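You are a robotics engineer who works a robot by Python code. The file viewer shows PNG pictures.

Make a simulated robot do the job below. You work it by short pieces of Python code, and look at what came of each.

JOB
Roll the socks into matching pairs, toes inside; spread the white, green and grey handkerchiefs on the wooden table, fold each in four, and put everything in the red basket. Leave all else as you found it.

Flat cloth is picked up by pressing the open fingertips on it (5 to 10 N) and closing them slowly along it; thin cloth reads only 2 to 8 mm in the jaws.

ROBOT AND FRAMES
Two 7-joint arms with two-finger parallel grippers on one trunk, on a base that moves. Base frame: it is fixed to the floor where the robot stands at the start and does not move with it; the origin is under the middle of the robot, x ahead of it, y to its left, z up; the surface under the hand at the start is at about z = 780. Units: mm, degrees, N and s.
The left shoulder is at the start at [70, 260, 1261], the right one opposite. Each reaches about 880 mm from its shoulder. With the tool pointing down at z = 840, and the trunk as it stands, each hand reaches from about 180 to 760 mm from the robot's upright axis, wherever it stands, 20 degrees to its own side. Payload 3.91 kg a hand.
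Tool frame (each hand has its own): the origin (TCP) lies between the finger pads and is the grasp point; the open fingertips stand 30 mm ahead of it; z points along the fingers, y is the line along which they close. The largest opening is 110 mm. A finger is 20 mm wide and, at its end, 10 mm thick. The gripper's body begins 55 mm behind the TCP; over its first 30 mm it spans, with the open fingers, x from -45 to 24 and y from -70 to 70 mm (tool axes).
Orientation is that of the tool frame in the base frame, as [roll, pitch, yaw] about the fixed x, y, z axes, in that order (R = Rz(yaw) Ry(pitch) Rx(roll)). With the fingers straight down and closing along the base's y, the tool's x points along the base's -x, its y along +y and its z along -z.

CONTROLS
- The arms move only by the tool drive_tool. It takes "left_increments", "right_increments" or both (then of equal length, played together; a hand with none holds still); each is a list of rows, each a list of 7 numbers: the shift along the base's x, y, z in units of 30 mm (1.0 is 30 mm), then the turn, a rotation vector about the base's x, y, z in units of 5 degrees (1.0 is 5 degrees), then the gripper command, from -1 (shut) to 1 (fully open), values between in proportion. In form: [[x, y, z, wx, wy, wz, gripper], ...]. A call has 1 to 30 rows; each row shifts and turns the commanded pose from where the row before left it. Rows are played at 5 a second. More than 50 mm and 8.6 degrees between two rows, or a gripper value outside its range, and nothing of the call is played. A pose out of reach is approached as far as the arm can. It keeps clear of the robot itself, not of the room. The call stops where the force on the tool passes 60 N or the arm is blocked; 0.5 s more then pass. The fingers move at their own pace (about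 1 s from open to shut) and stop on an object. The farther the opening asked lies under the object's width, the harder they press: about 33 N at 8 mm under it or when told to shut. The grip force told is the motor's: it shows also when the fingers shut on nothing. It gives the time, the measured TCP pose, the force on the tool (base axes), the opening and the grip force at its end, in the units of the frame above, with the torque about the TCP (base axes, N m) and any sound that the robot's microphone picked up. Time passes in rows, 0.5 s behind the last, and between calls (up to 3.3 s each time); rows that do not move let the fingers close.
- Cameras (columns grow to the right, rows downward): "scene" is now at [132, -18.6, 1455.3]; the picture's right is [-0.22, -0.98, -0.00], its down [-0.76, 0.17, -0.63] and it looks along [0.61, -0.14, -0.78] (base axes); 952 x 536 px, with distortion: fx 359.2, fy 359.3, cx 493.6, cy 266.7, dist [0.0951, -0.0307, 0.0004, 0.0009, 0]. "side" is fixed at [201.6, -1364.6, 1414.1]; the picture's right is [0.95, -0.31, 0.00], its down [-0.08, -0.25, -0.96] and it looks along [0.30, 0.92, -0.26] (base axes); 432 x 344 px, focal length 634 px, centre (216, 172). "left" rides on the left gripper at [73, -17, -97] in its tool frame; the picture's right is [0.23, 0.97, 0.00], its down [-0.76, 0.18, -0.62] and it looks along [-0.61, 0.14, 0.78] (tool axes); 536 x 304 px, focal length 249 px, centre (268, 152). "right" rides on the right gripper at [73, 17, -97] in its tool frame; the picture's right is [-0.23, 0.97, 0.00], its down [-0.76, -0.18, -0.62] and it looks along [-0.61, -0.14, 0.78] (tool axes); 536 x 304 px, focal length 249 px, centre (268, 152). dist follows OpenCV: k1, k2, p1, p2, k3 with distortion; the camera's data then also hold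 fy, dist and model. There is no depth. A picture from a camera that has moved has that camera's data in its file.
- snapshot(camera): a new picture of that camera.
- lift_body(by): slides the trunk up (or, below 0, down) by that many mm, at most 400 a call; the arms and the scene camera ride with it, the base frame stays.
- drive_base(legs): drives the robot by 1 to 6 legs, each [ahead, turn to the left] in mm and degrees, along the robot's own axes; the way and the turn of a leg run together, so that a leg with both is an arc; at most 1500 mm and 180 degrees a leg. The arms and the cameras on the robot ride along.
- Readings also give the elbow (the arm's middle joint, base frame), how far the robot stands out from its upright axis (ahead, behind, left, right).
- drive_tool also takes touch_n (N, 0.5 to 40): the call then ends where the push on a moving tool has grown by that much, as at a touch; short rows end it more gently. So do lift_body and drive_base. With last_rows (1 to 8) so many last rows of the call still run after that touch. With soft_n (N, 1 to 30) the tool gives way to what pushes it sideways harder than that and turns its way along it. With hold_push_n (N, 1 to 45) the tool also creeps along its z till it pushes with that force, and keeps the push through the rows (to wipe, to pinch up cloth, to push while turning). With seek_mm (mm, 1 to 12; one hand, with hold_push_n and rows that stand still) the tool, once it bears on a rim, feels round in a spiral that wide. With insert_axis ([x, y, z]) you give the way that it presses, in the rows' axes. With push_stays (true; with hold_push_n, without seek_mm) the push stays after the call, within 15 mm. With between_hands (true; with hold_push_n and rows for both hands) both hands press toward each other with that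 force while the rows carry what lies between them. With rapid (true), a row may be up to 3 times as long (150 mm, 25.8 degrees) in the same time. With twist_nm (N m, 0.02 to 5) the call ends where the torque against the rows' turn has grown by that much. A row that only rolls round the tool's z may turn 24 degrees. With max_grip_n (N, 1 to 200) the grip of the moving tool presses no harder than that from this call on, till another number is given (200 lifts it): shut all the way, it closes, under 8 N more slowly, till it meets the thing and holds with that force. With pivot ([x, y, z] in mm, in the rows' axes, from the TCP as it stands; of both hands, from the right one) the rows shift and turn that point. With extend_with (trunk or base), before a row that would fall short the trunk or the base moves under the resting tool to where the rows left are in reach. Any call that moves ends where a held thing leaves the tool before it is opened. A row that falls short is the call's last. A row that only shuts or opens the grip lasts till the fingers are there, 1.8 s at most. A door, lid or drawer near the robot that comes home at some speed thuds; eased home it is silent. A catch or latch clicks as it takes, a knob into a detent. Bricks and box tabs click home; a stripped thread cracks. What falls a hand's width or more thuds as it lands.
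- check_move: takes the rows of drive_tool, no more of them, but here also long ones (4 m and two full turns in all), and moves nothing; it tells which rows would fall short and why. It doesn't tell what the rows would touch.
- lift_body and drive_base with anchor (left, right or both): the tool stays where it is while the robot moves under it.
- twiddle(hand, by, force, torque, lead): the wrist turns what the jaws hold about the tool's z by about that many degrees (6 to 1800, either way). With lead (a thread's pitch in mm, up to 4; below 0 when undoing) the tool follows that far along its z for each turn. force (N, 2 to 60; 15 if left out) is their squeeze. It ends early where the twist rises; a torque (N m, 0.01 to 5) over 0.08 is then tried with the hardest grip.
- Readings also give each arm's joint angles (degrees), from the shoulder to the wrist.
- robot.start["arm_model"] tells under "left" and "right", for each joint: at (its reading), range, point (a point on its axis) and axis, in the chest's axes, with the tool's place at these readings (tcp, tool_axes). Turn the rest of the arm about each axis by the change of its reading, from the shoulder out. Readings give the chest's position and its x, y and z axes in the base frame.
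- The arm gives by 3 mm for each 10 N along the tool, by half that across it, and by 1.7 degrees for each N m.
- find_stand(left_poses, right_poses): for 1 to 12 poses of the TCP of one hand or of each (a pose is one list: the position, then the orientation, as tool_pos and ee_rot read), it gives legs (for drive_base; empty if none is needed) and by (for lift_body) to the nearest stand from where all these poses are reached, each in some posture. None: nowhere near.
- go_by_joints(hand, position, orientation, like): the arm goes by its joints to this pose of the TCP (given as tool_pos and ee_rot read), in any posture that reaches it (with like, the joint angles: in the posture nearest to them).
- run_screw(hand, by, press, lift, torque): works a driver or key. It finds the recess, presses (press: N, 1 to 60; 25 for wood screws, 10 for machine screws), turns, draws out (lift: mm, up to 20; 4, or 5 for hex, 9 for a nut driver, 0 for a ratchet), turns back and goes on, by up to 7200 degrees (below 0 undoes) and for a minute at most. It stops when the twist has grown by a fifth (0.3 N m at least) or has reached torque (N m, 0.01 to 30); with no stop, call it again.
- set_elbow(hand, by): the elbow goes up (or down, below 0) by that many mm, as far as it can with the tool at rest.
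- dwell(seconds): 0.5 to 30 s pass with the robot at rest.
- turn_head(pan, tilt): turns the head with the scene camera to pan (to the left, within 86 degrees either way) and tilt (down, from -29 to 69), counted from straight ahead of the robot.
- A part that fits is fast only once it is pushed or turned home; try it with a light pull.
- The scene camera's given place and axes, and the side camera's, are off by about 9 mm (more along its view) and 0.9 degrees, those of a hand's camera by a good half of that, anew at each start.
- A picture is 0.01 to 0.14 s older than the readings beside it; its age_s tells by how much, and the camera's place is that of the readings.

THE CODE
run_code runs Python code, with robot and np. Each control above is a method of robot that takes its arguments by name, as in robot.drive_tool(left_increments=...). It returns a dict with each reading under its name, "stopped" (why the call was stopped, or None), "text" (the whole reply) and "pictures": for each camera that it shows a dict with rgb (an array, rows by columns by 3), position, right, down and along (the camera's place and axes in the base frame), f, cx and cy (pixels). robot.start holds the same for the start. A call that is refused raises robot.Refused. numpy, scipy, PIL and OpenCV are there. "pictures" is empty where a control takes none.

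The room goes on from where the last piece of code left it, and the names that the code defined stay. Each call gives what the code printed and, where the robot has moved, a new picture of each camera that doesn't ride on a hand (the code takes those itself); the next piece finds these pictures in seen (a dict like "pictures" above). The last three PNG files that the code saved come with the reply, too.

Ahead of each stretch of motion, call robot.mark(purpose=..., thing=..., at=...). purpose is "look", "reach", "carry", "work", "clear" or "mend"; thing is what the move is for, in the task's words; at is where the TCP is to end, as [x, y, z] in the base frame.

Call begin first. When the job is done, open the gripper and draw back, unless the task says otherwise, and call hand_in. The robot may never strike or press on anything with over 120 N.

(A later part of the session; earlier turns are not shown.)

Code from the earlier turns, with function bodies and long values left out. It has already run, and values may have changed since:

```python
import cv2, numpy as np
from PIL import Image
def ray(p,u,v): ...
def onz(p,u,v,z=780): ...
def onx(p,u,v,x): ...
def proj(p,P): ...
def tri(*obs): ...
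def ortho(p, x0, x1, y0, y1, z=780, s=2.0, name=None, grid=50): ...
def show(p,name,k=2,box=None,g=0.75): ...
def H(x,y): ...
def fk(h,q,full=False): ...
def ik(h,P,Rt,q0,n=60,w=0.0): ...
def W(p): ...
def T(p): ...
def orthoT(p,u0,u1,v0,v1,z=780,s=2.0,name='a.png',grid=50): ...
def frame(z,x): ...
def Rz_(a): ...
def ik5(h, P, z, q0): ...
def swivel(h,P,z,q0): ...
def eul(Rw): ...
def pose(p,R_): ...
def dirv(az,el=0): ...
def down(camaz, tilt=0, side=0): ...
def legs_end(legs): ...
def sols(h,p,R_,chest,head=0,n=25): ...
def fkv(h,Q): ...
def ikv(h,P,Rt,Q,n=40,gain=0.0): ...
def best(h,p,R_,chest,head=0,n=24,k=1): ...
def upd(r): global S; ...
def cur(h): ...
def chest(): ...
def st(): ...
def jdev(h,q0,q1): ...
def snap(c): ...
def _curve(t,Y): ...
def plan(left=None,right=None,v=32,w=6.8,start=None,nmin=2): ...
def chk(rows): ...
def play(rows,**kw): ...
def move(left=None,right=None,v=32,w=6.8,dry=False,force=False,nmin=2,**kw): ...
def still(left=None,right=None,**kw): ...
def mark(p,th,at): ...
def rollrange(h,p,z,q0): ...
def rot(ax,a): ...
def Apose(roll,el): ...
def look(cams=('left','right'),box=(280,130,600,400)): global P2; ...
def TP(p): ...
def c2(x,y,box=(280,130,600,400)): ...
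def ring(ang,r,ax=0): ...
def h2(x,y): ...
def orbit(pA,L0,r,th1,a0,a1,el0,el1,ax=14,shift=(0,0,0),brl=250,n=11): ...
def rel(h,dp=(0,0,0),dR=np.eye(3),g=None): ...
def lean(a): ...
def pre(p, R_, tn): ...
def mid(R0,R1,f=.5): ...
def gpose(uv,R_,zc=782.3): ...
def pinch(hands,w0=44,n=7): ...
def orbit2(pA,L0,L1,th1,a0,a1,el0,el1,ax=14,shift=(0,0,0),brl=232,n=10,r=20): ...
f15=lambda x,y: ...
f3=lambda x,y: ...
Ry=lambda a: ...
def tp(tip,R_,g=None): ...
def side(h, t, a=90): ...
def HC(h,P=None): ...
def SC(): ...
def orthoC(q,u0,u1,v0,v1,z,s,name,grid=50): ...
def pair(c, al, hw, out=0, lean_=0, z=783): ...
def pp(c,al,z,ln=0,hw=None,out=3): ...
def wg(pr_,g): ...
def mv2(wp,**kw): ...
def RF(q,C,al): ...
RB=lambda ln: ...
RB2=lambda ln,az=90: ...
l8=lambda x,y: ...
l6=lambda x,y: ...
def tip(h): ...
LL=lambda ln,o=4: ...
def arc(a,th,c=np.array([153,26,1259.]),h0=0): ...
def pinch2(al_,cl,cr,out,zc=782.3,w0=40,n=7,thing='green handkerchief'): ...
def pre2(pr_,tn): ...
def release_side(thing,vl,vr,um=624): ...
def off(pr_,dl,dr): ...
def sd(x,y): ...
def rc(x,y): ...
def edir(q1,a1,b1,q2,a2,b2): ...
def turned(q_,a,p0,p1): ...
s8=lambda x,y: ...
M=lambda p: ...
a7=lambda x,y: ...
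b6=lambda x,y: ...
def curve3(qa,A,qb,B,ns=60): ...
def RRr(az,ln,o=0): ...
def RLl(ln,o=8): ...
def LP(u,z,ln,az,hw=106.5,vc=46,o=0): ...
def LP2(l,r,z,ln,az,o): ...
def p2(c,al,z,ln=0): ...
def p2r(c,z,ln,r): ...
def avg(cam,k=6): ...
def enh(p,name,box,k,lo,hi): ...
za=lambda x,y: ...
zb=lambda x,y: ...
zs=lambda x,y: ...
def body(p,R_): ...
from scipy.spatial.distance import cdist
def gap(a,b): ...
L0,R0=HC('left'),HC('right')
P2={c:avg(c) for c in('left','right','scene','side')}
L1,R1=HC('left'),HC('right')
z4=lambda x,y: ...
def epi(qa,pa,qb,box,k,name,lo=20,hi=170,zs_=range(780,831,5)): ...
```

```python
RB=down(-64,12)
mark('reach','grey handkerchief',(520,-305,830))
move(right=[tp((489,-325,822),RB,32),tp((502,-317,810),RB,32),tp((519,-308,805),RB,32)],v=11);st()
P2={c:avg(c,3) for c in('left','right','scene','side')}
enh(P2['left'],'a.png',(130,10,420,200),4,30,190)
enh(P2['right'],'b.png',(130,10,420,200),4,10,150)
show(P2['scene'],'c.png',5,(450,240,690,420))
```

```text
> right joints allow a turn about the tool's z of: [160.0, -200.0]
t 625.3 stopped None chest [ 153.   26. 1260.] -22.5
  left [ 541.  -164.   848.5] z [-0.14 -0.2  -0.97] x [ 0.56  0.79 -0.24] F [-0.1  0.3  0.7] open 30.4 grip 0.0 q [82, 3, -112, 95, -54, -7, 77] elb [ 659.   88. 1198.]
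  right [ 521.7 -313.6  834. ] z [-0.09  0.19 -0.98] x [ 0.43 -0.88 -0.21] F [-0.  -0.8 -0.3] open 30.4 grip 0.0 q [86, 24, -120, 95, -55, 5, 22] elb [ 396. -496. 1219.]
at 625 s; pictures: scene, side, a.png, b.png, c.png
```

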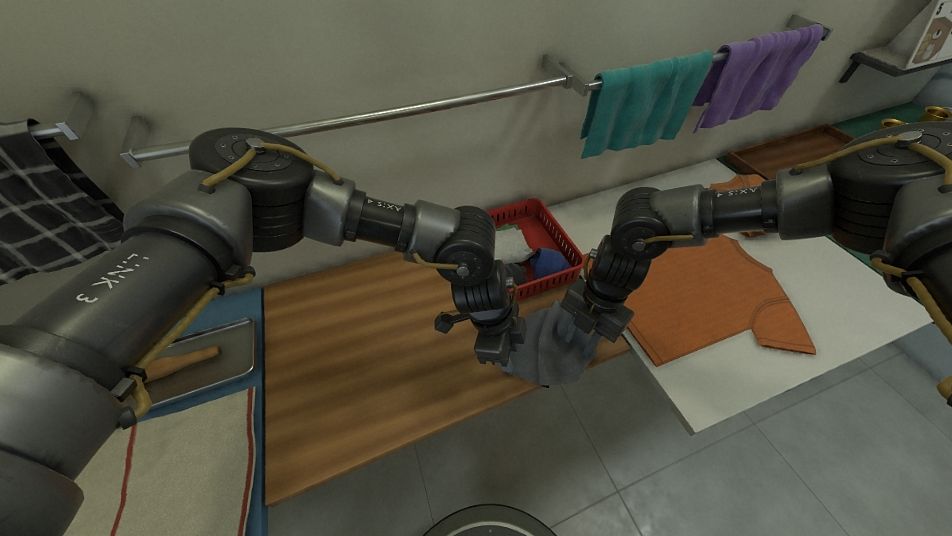

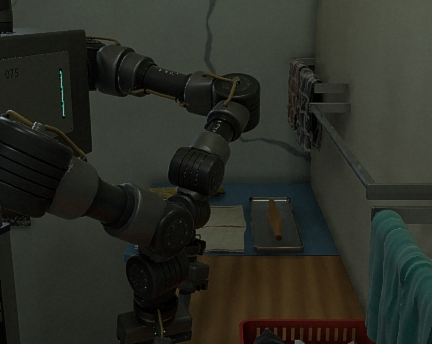

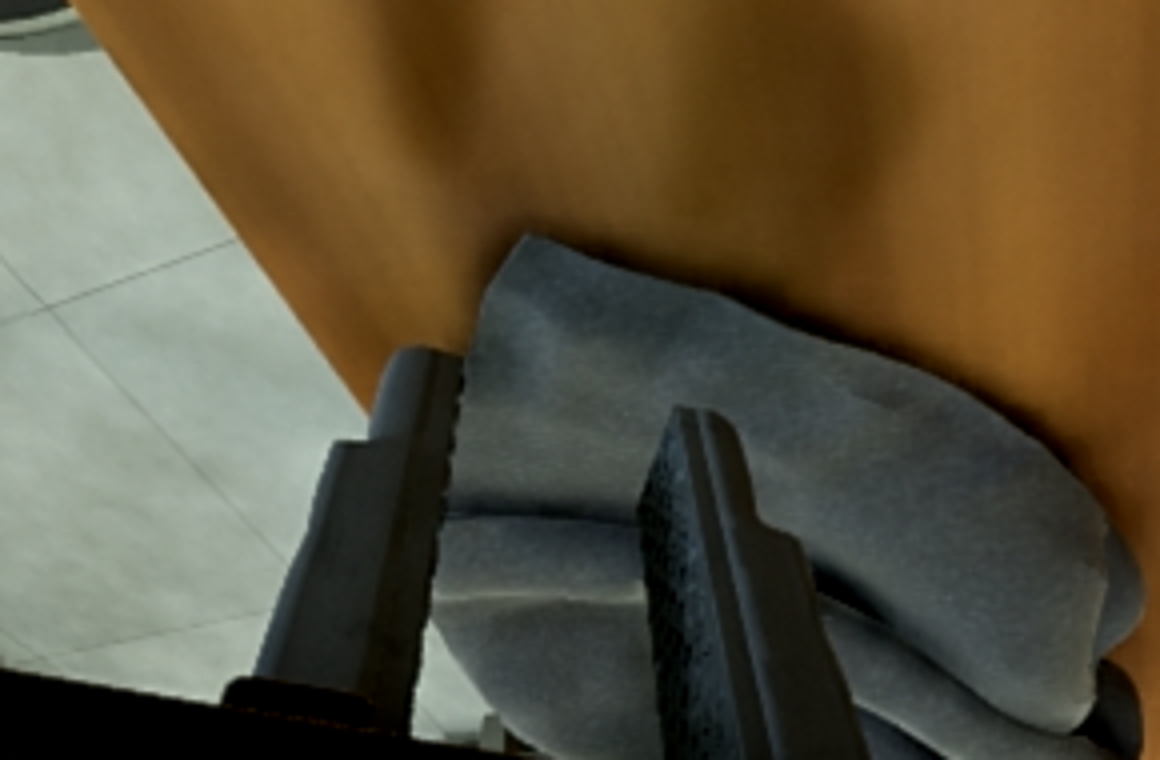

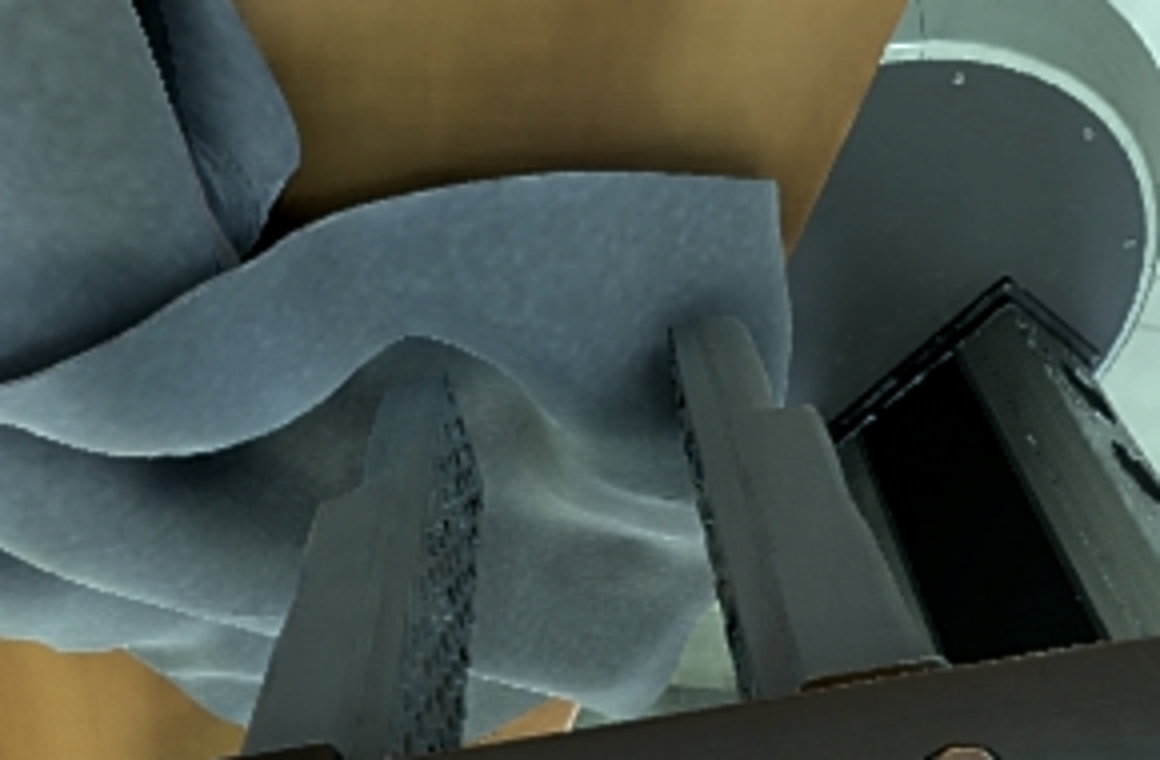

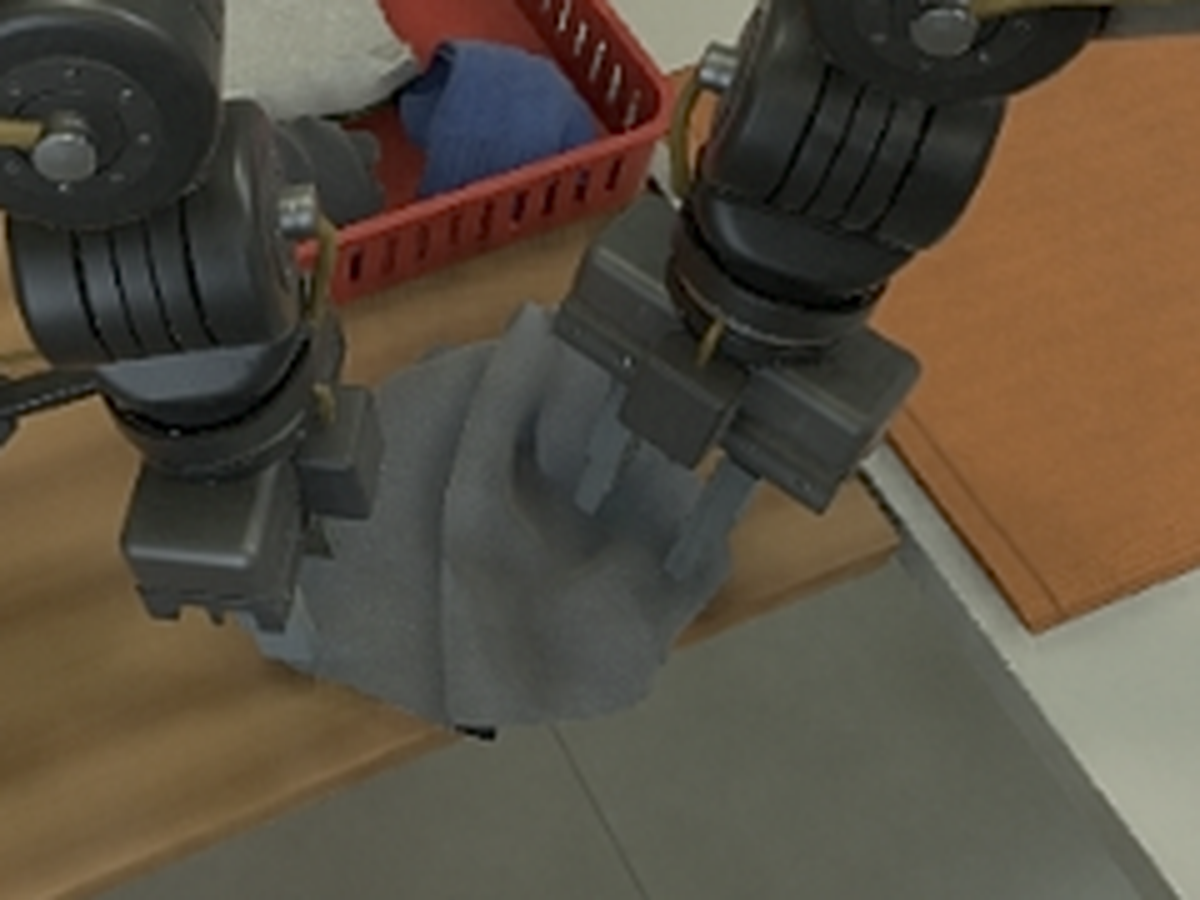

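```python
R2=HC('right')
for z in(782,790,800,810):print(z,onz(R2,*z4(776,181),z).round(),onz(R2,*z4(791,330),z).round(),onz(R2,*z4(580,172),z).round())
epi(R2,[z4(776,181),z4(791,330),z4(580,172),z4(400,197)],SC(),(545,315,615,392),14,'a.png',30,130,range(780,831,5))
enh(P2['right'],'b.png',(270,35,360,125),12,10,140)
q=dict(R1);enh(R1,'c.png',(215,30,305,120),12,0,100)
```

```text
782 [ 493. -334.  782.] [ 480. -310.  782.] [ 521. -329.  782.]
790 [ 496. -338.  790.] [ 484. -315.  790.] [ 523. -333.  790.]
800 [ 500. -342.  800.] [ 489. -321.  800.] [ 525. -338.  800.]
810 [ 505. -347.  810.] [ 494. -328.  810.] [ 527. -344.  810.]
at 625 s; pictures: a.png, b.png, c.png
```

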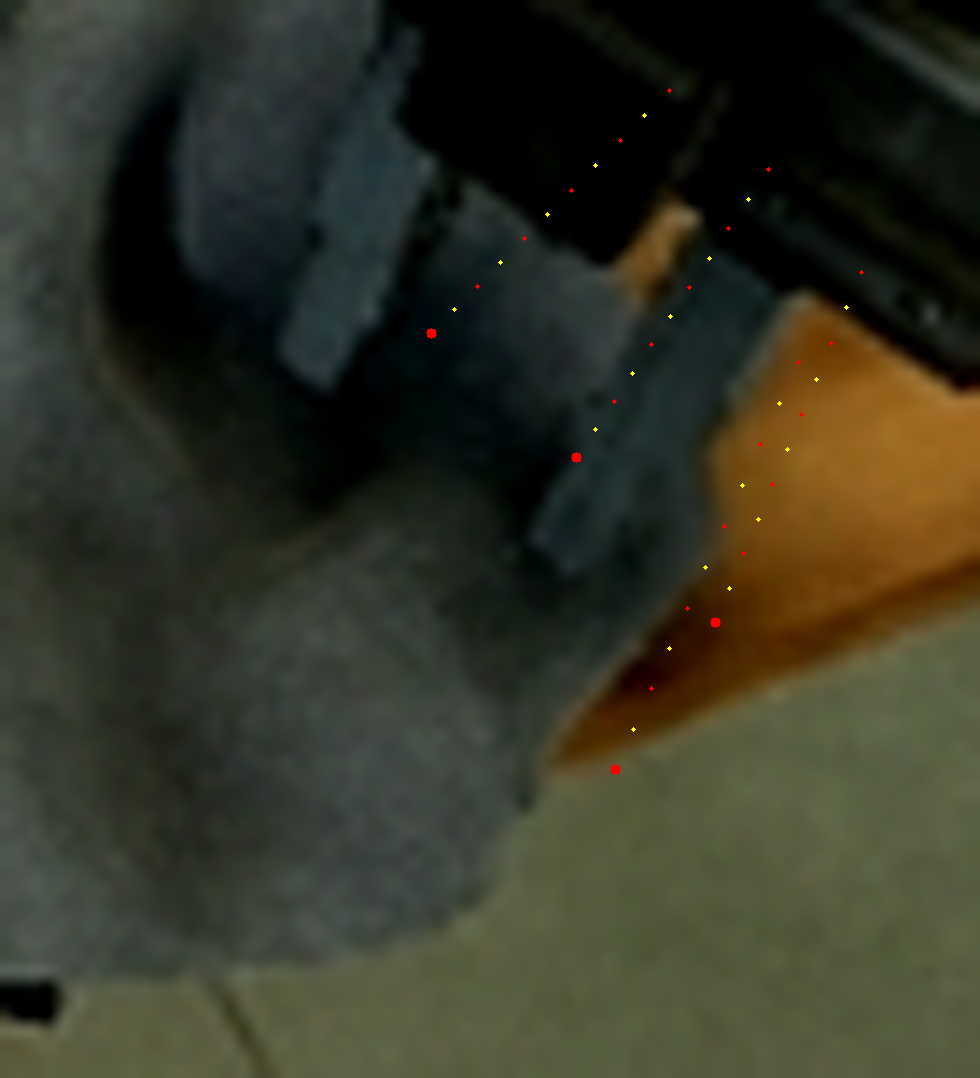

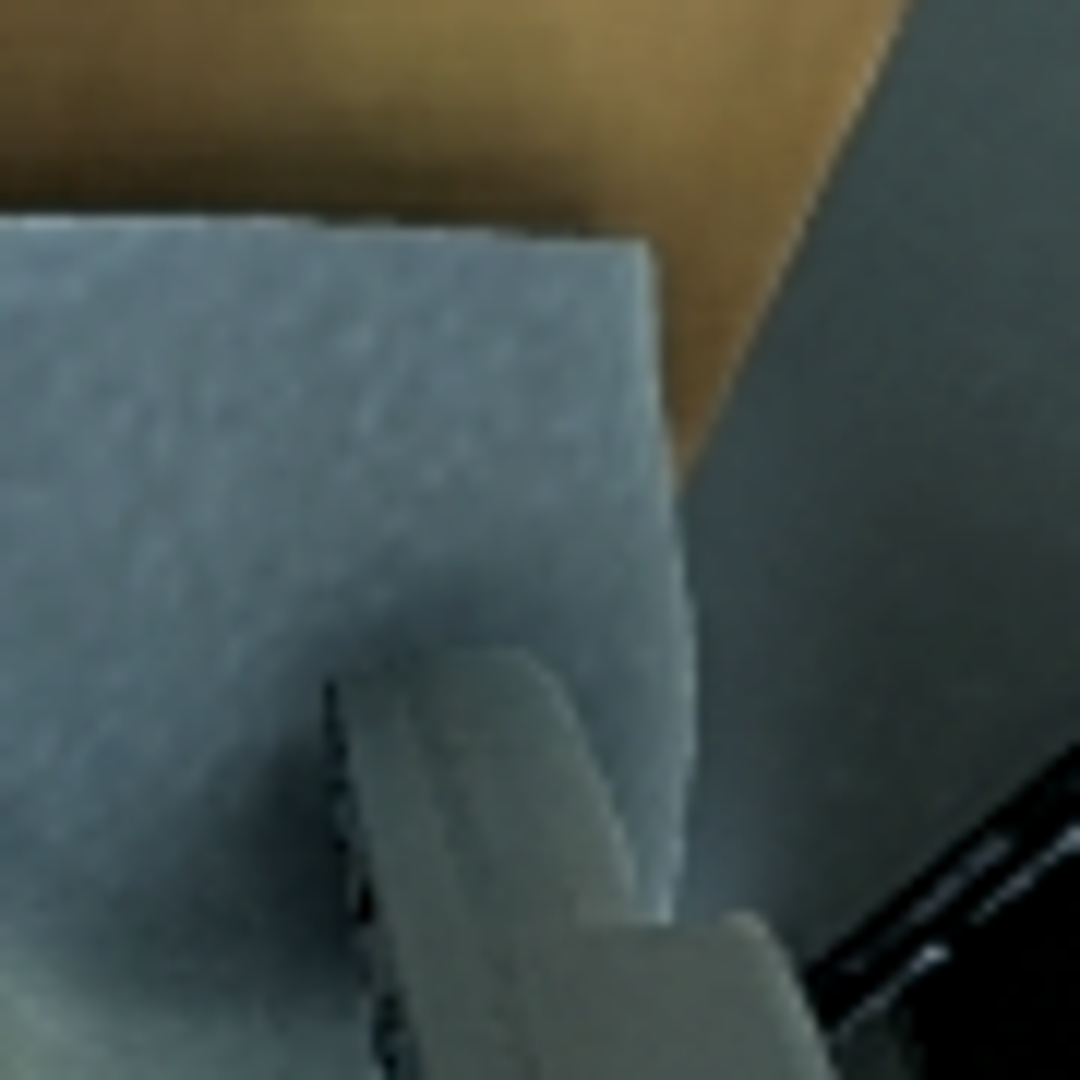

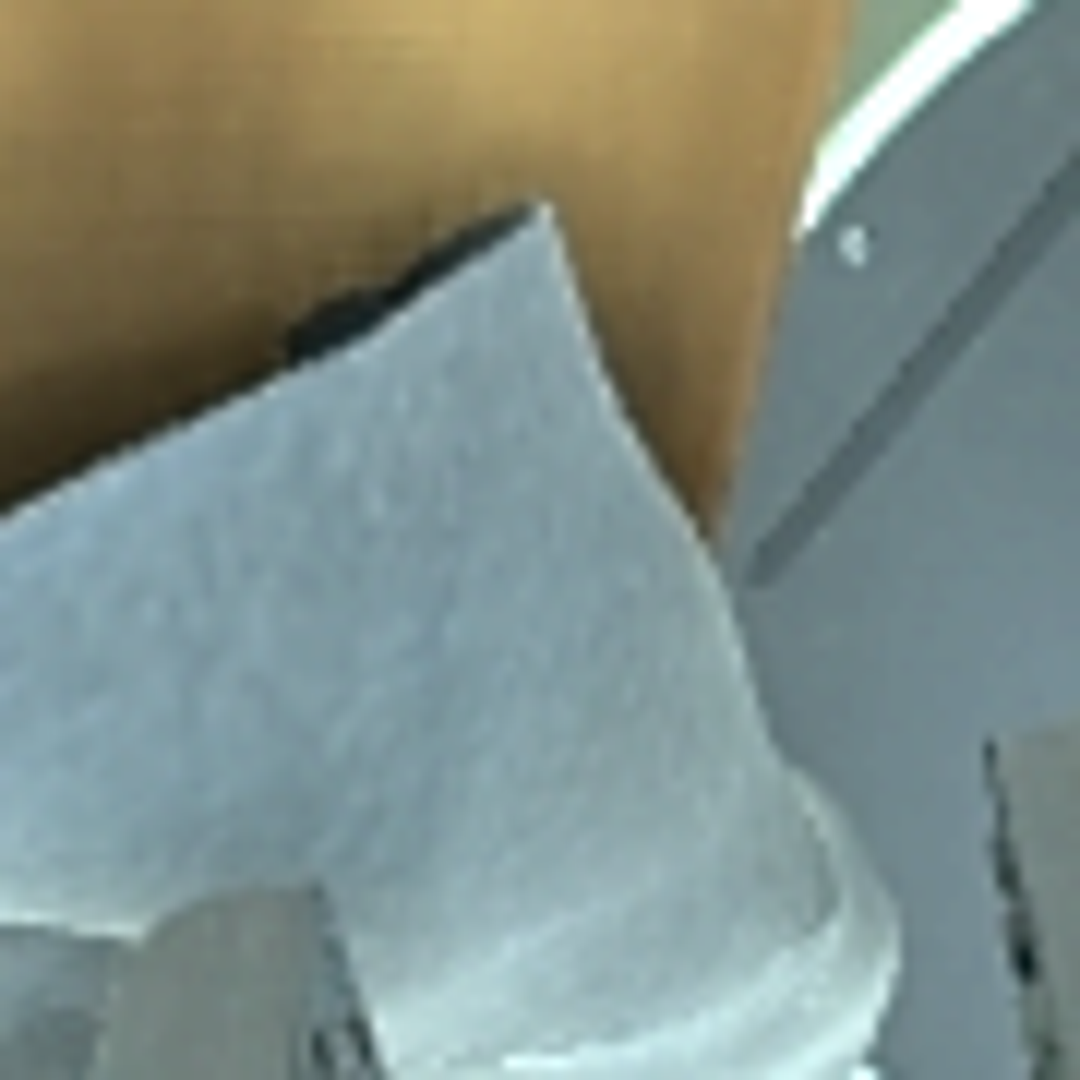

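```python
RC=down(-73,14)
mark('reach','grey handkerchief',(592,-335,830))
move(left=[tp((545,-140,850),down(62,14),32),tp((560,-60,880),down(80,14),32),tp((570,-20,895),down(90,14),32)],
     right=[tp((517,-318,836),RB,32),tp((548,-345,850),down(-68,13),32),tp((588,-345,842),RC,32)],v=26);st()
P2={c:avg(c,3) for c in('left','right','scene','side')}
enh(P2['right'],'b.png',(130,10,420,200),4,10,150)
show(P2['scene'],'c.png',5,(450,240,690,420));show(P2['left'],'a.png',2.2)
```

```text
> left joints allow a turn about the tool's z of: [290.0, -50.0]
  > right joints allow a turn about the tool's z of: [160.0, -200.0]
t 627.1 stopped None chest [ 153.   26. 1259.] -22.5
  left [570.5 -12.4 924.4] z [ 0.   -0.25 -0.97] x [-0.    0.97 -0.25] F [0.1 0.  0.6] open 30.4 grip 0.0 q [90, 27, -109, 128, -62, -19, 119] elb [ 696.  241. 1249.]
  right [ 590.3 -351.9  871.7] z [-0.07  0.23 -0.97] x [ 0.28 -0.93 -0.24] F [-0.4 -0.3  0. ] open 30.4 grip 0.0 q [89, 22, -117, 80, -58, 17, 20] elb [ 407. -486. 1238.]
at 627 s; pictures: scene, side, b.png, c.png, a.png
```

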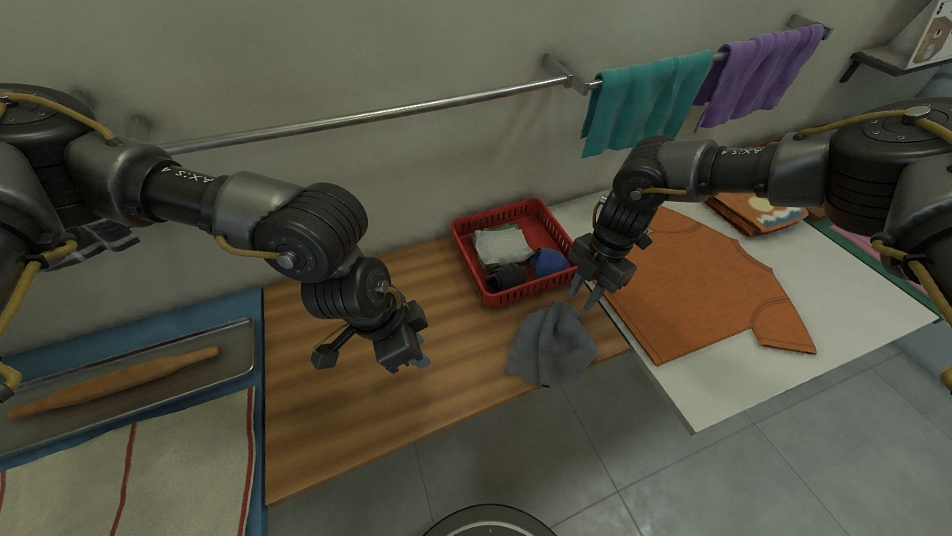

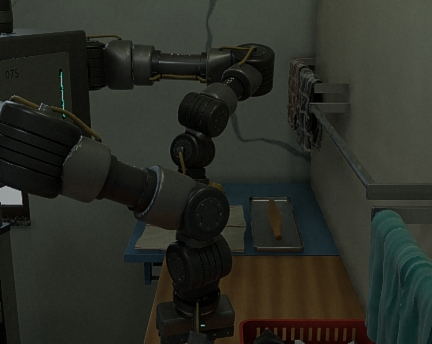

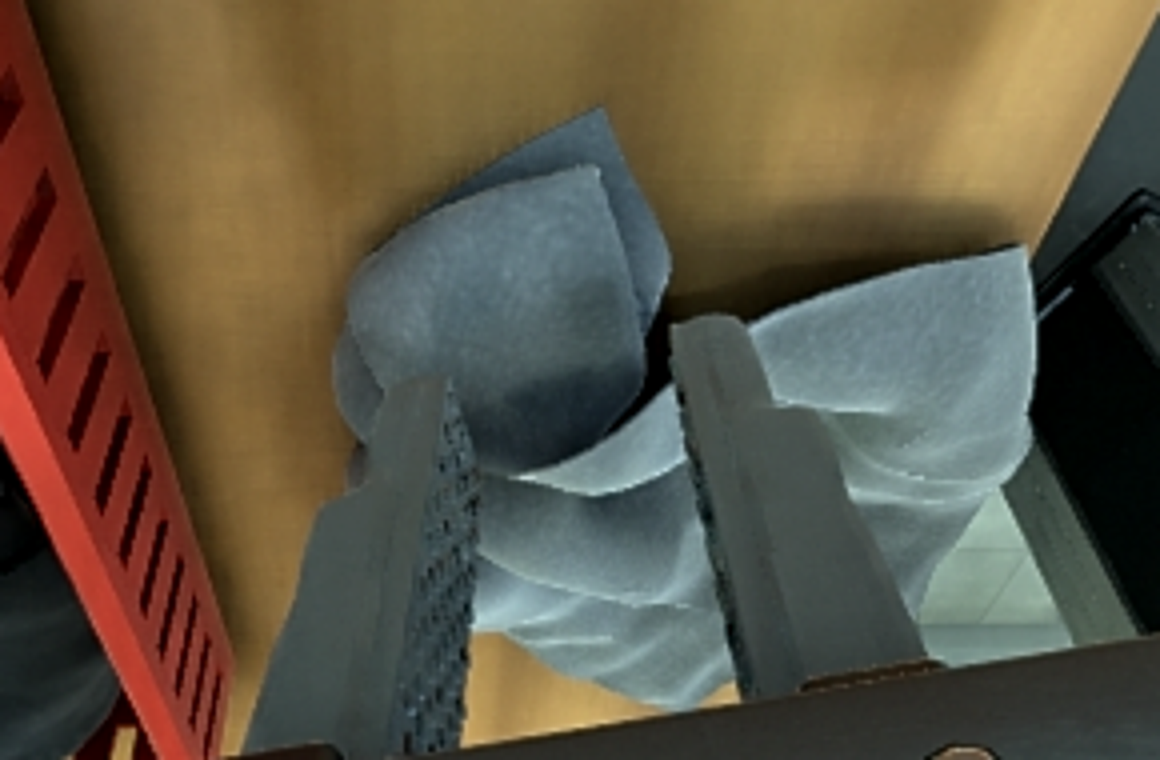

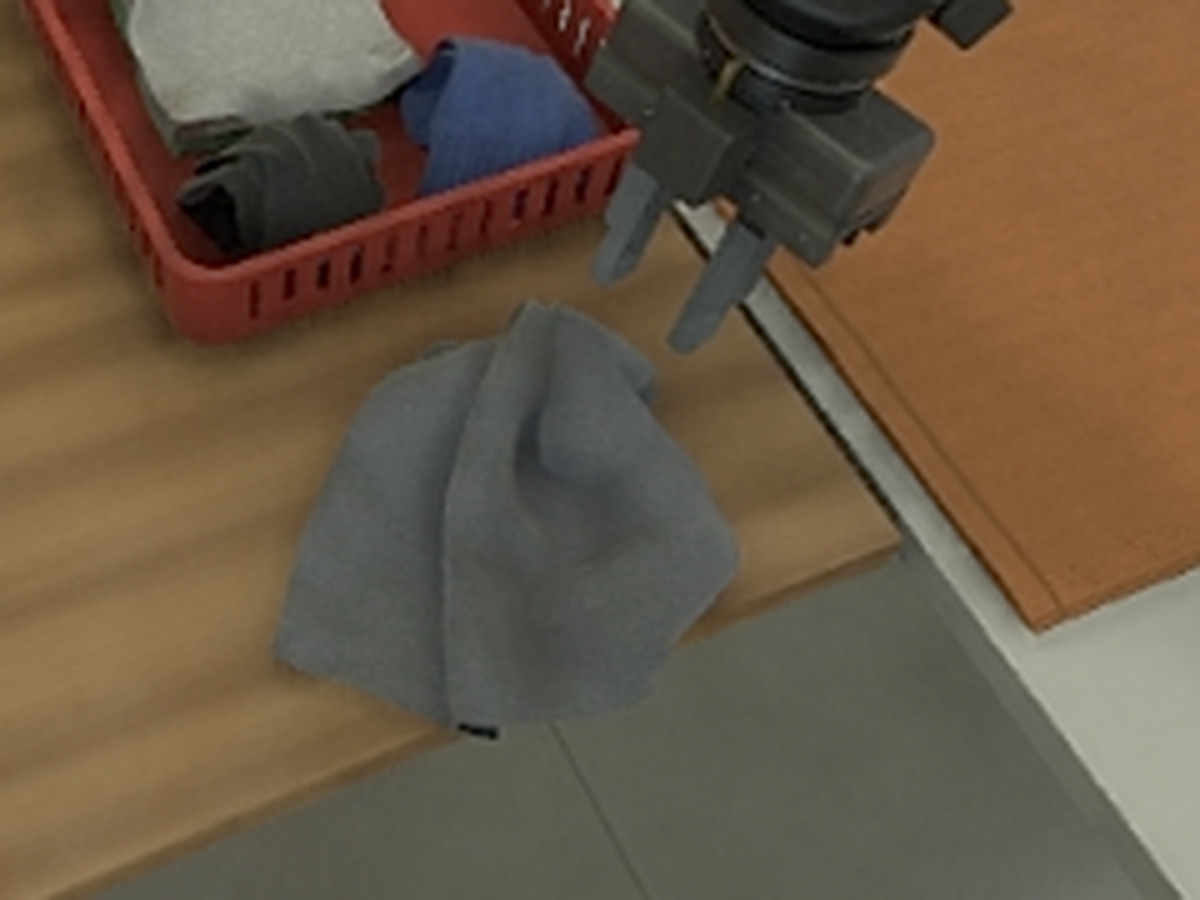

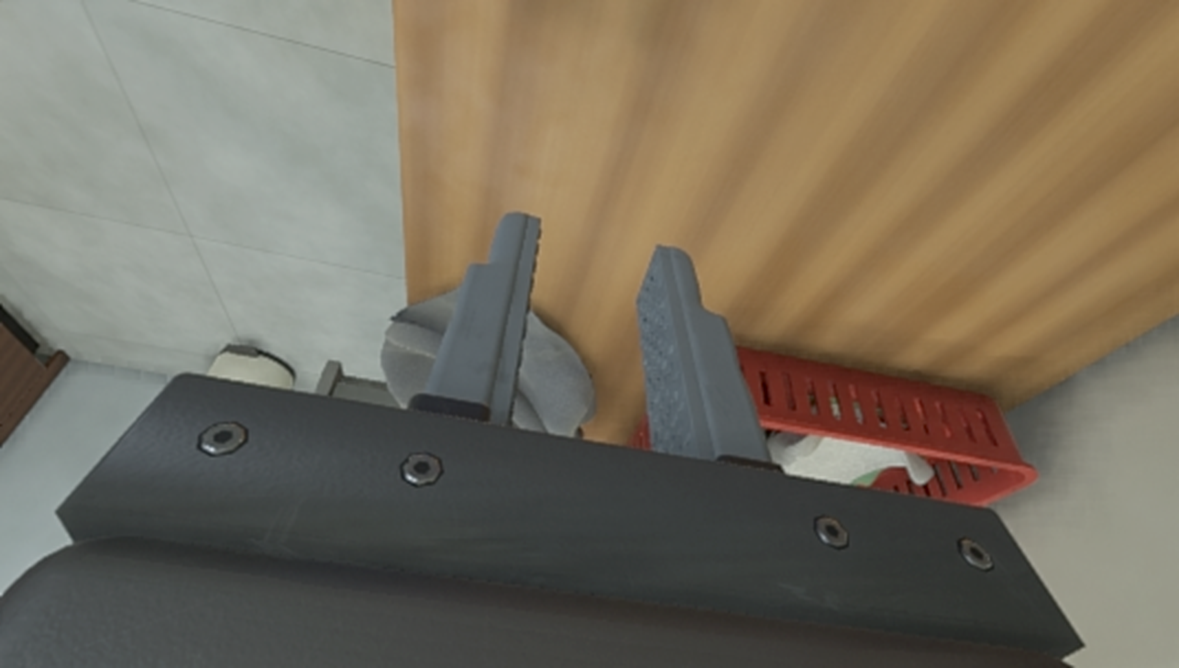

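```python
P2['right']=avg('right',12);R3=HC('right')
enh(R3,'a.png',(205,28,310,138),11,15,115)
enh(R0,'b.png',(200,42,275,125),13,15,120)
enh(R2,'c.png',(130,10,220,110),11,5,110)
print('upper',tri((R0,*zb(203,272)),(R3,*z4(597,166))),'lower',tri((R0,*zb(203,178)),(R3,*z4(603,107))))
print('knee',tri((R0,*zb(400,290)),(R3,*z4(669,260))))
```

```text
upper (array([ 583.02958432, -352.91199921,  800.22995926]), [3.1, 3.1]) lower (array([ 580.25794824, -359.21117948,  787.92781289]), [0.4, 0.4])
knee (array([ 563.136092  , -327.48315941,  784.00894639]), [0.2, 0.2])
at 627 s; pictures: a.png, b.png, c.png
```

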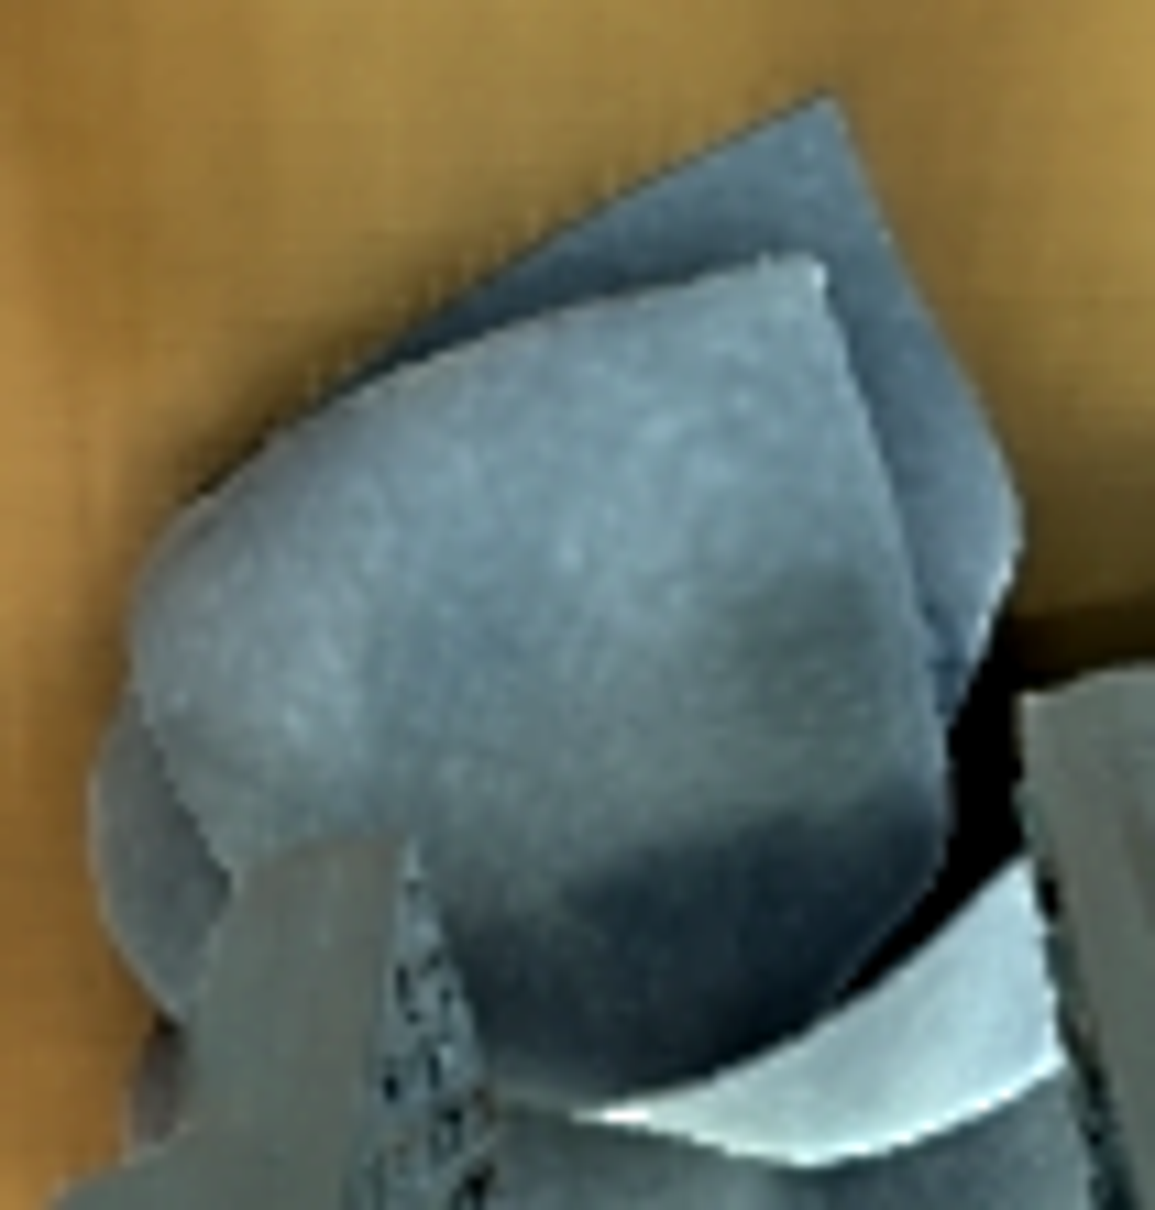

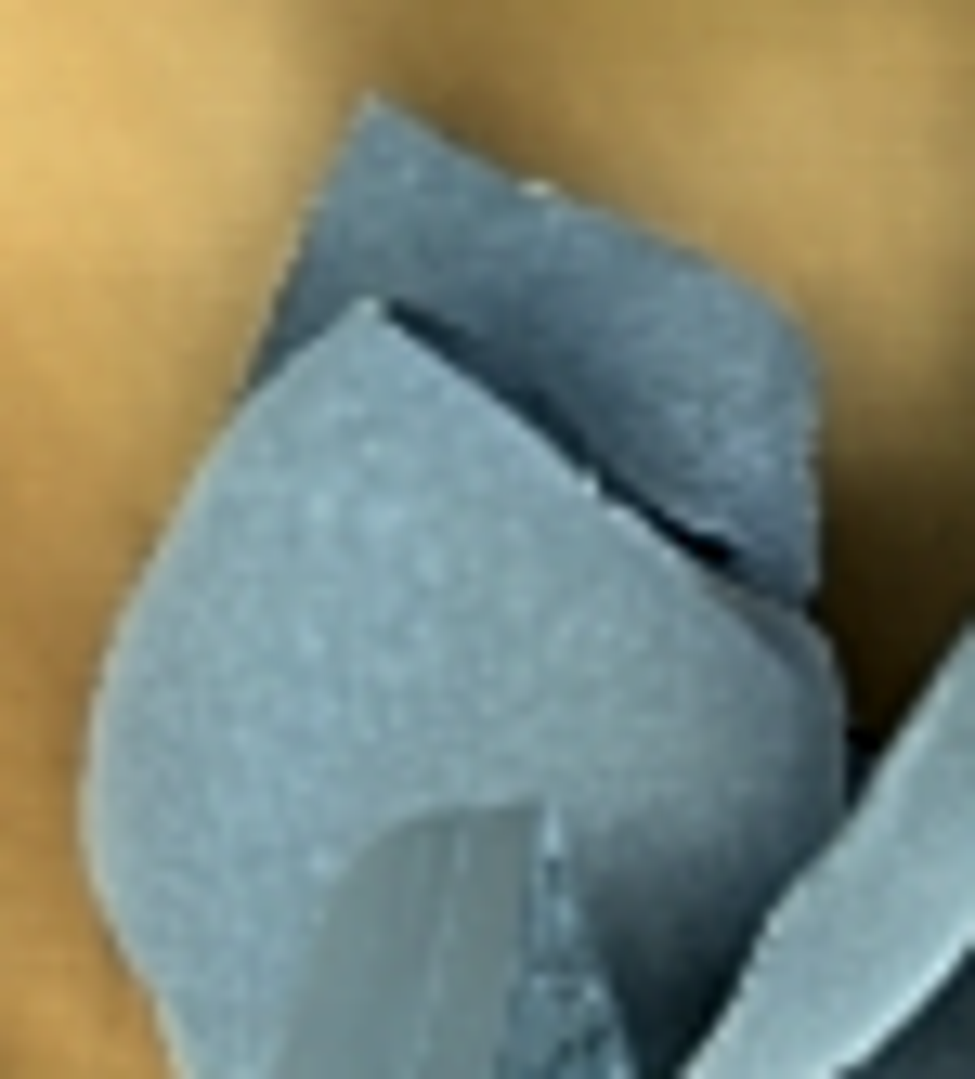

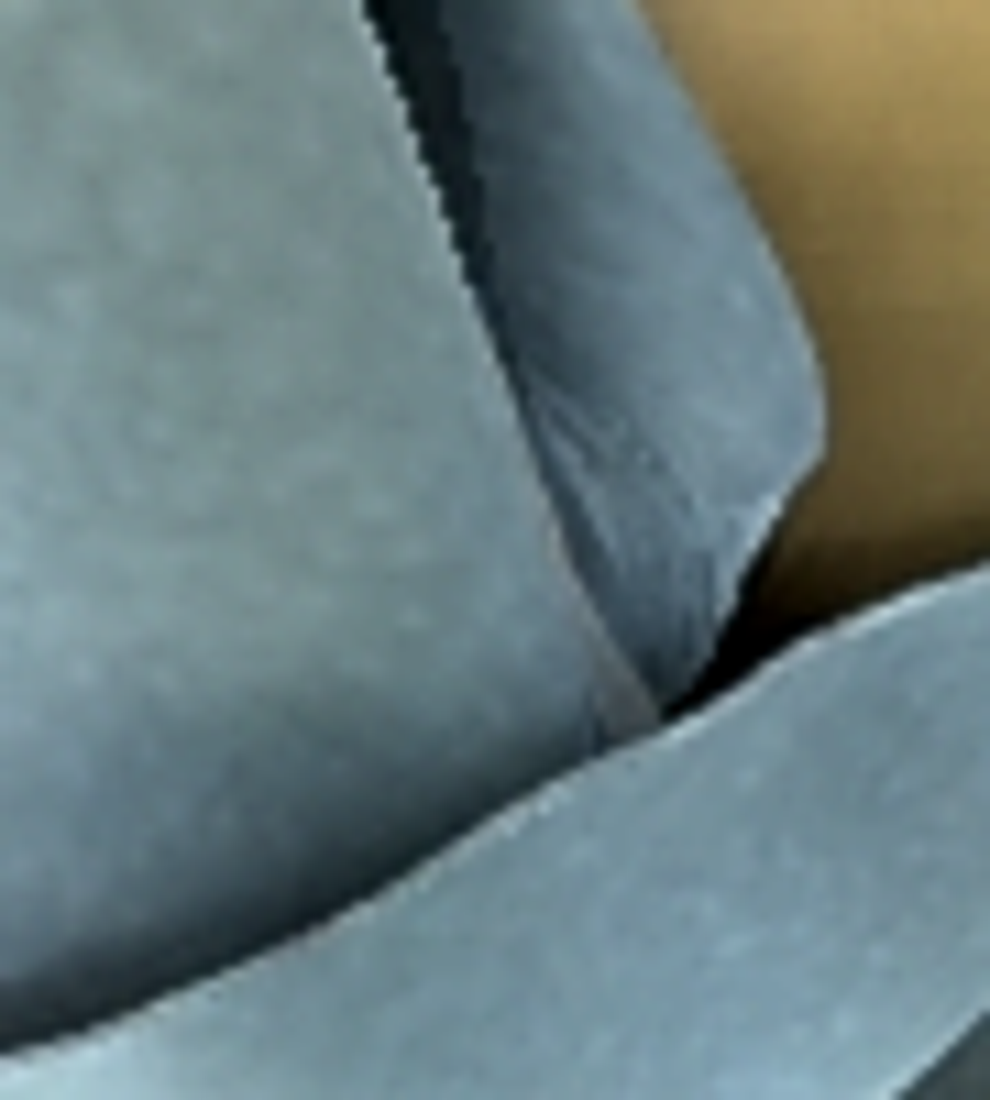

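```python
b_=dirv(76);Cc=np.array([581,-358.5,0]);RC=down(-14,2)
fin=Cc+15*b_
wp=[tp((582,-370,832),down(-42,8),31),tp(Cc-19*b_+[0,0,806],down(-17,3),31),tp(Cc-11*b_+[0,0,790],RC,31),tp(fin+[0,0,788],RC,31)]
mark('reach','grey handkerchief',fin+[0,0,812])
move(right=wp,v=13);st()
P2={c:avg(c,3) for c in('left','right','scene','side')}
enh(P2['right'],'b.png',(130,10,420,200),4,10,150)
show(P2['scene'],'c.png',5,(450,240,690,420))
```

```text
> right joints allow a turn about the tool's z of: [220.0, -150.0]
t 630.0 stopped None chest [ 153.   26. 1259.] -22.5
  left [570.3 -13.2 924.3] z [-0.   -0.25 -0.97] x [ 0.    0.97 -0.25] F [-0.3  0.1  0.5] open 30.4 grip 0.0 q [90, 27, -109, 128, -62, -19, 119] elb [ 696.  240. 1249.]
  right [ 585.3 -344.3  817.9] z [-0.03  0.01 -1.  ] x [ 0.97 -0.24 -0.03] F [ 0.3 -0.6  0.2] open 30.4 grip 0.0 q [87, 15, -126, 81, -54, 5, -30] elb [ 434. -449. 1224.]
at 630 s; pictures: scene, side, b.png, c.png
```

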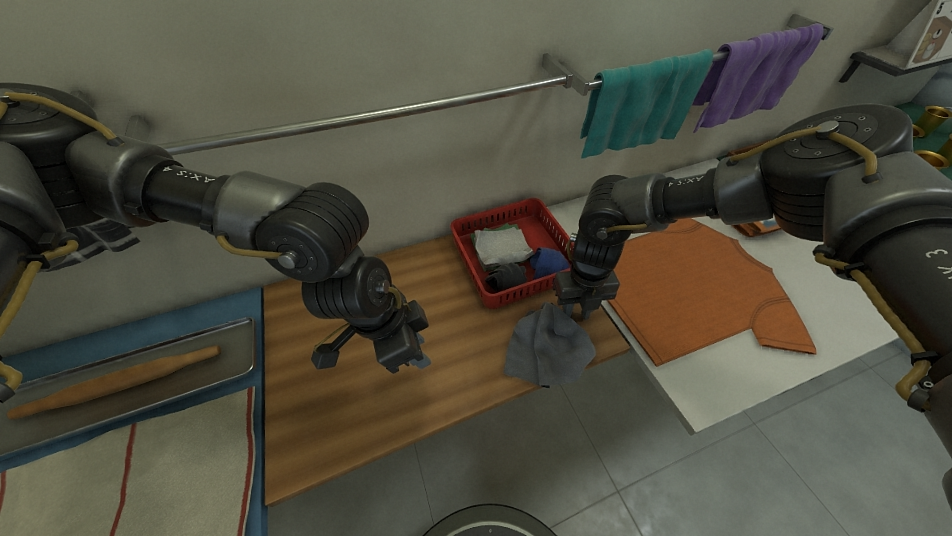

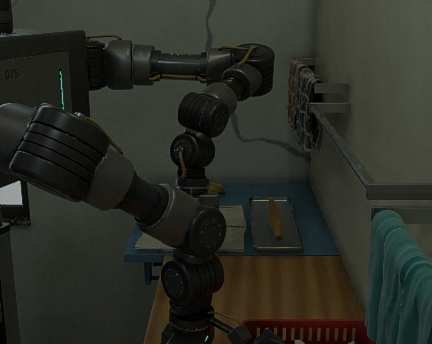

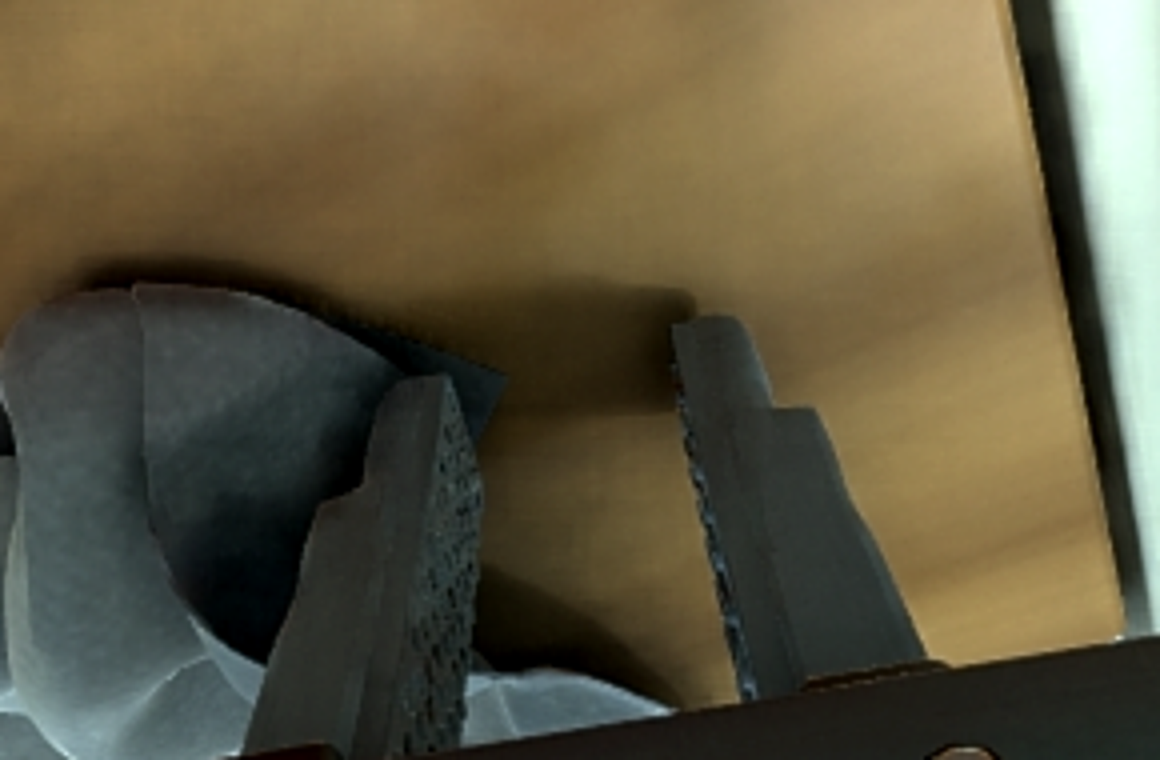

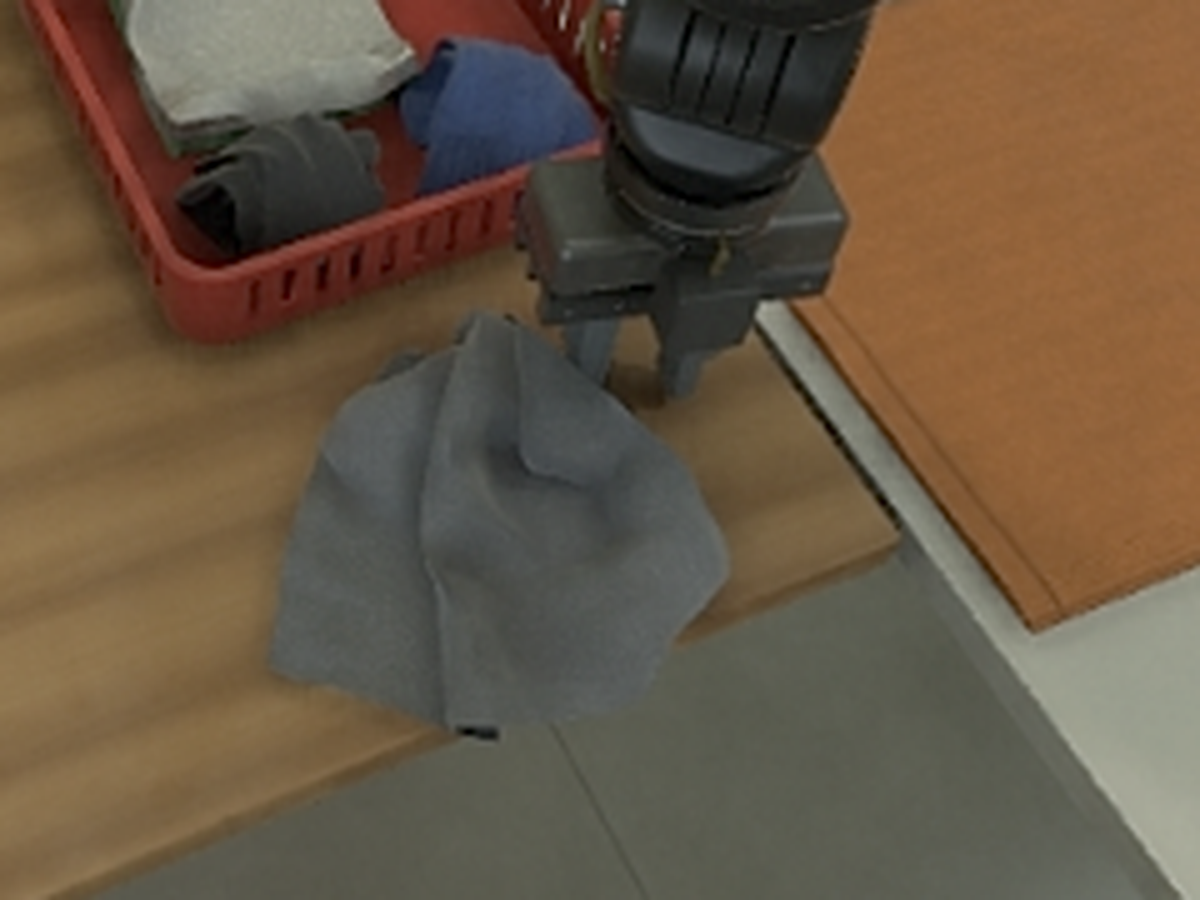

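```python
p,R_=cur('right');t0=tip('right')
Rt=down(-14,2,0)
for sgn in(3,-3):
    Rq=down(-14,2,sgn);print(sgn,(Rq@np.array([0,-20,30])).round(1),(Rq@np.array([0,20,30])).round(1))
print(onz(HC('right'),*z4(506,376),782).round(1))
```

```text
3 [  4.2  21.1 -28.9] [ -5.5 -17.6 -31. ]
-3 [  3.4  18.1 -31. ] [ -6.2 -20.7 -28.9]
[ 587.7 -333.9  782. ]
at 630 s; pictures: none, as the robot has not moved
```

```python
Rq=down(-14,1,-3);dd=dirv(-108)
mark('work','grey handkerchief',t0+42*dd+[0,0,25])
move(right=[tp((585,-343,783),Rq,31)],v=8)
rows=[[0,0,0,0,0,0,31/55-1]]*3+[[*(W(dd*7)/30),0,0,0,31/55-1]]*6
r=play({'right_increments':np.array(rows)},hold_push_n=4);st();print(tip('right').round(1))
P2={c:avg(c,3) for c in('left','right','scene','side')}
enh(P2['right'],'b.png',(130,10,420,200),4,5,120)
show(P2['scene'],'c.png',5,(450,240,690,420))
```

```text
> right joints allow a turn about the tool's z of: [210.0, -150.0]
  > right joints allow a turn about the tool's z of: [220.0, -150.0]
t 633.2 stopped None chest [ 152.   26. 1259.] -22.4
  left [570.1 -12.6 924.3] z [-0.   -0.25 -0.97] x [ 0.    0.97 -0.25] F [-0.2 -0.1  0.3] open 30.4 grip 0.0 q [90, 27, -109, 128, -62, -19, 119] elb [ 696.  240. 1249.]
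  right [ 572.9 -381.   812.6] z [-0.02 -0.04 -1.  ] x [ 0.97 -0.24 -0.01] F [0.2 0.5 3.3] open 30.7 grip 0.2 q [88, 18, -128, 82, -54, 2, -32] elb [ 422. -466. 1224.]
[ 572.2 -382.2  782.6]
at 633 s; pictures: scene, side, b.png, c.png
```

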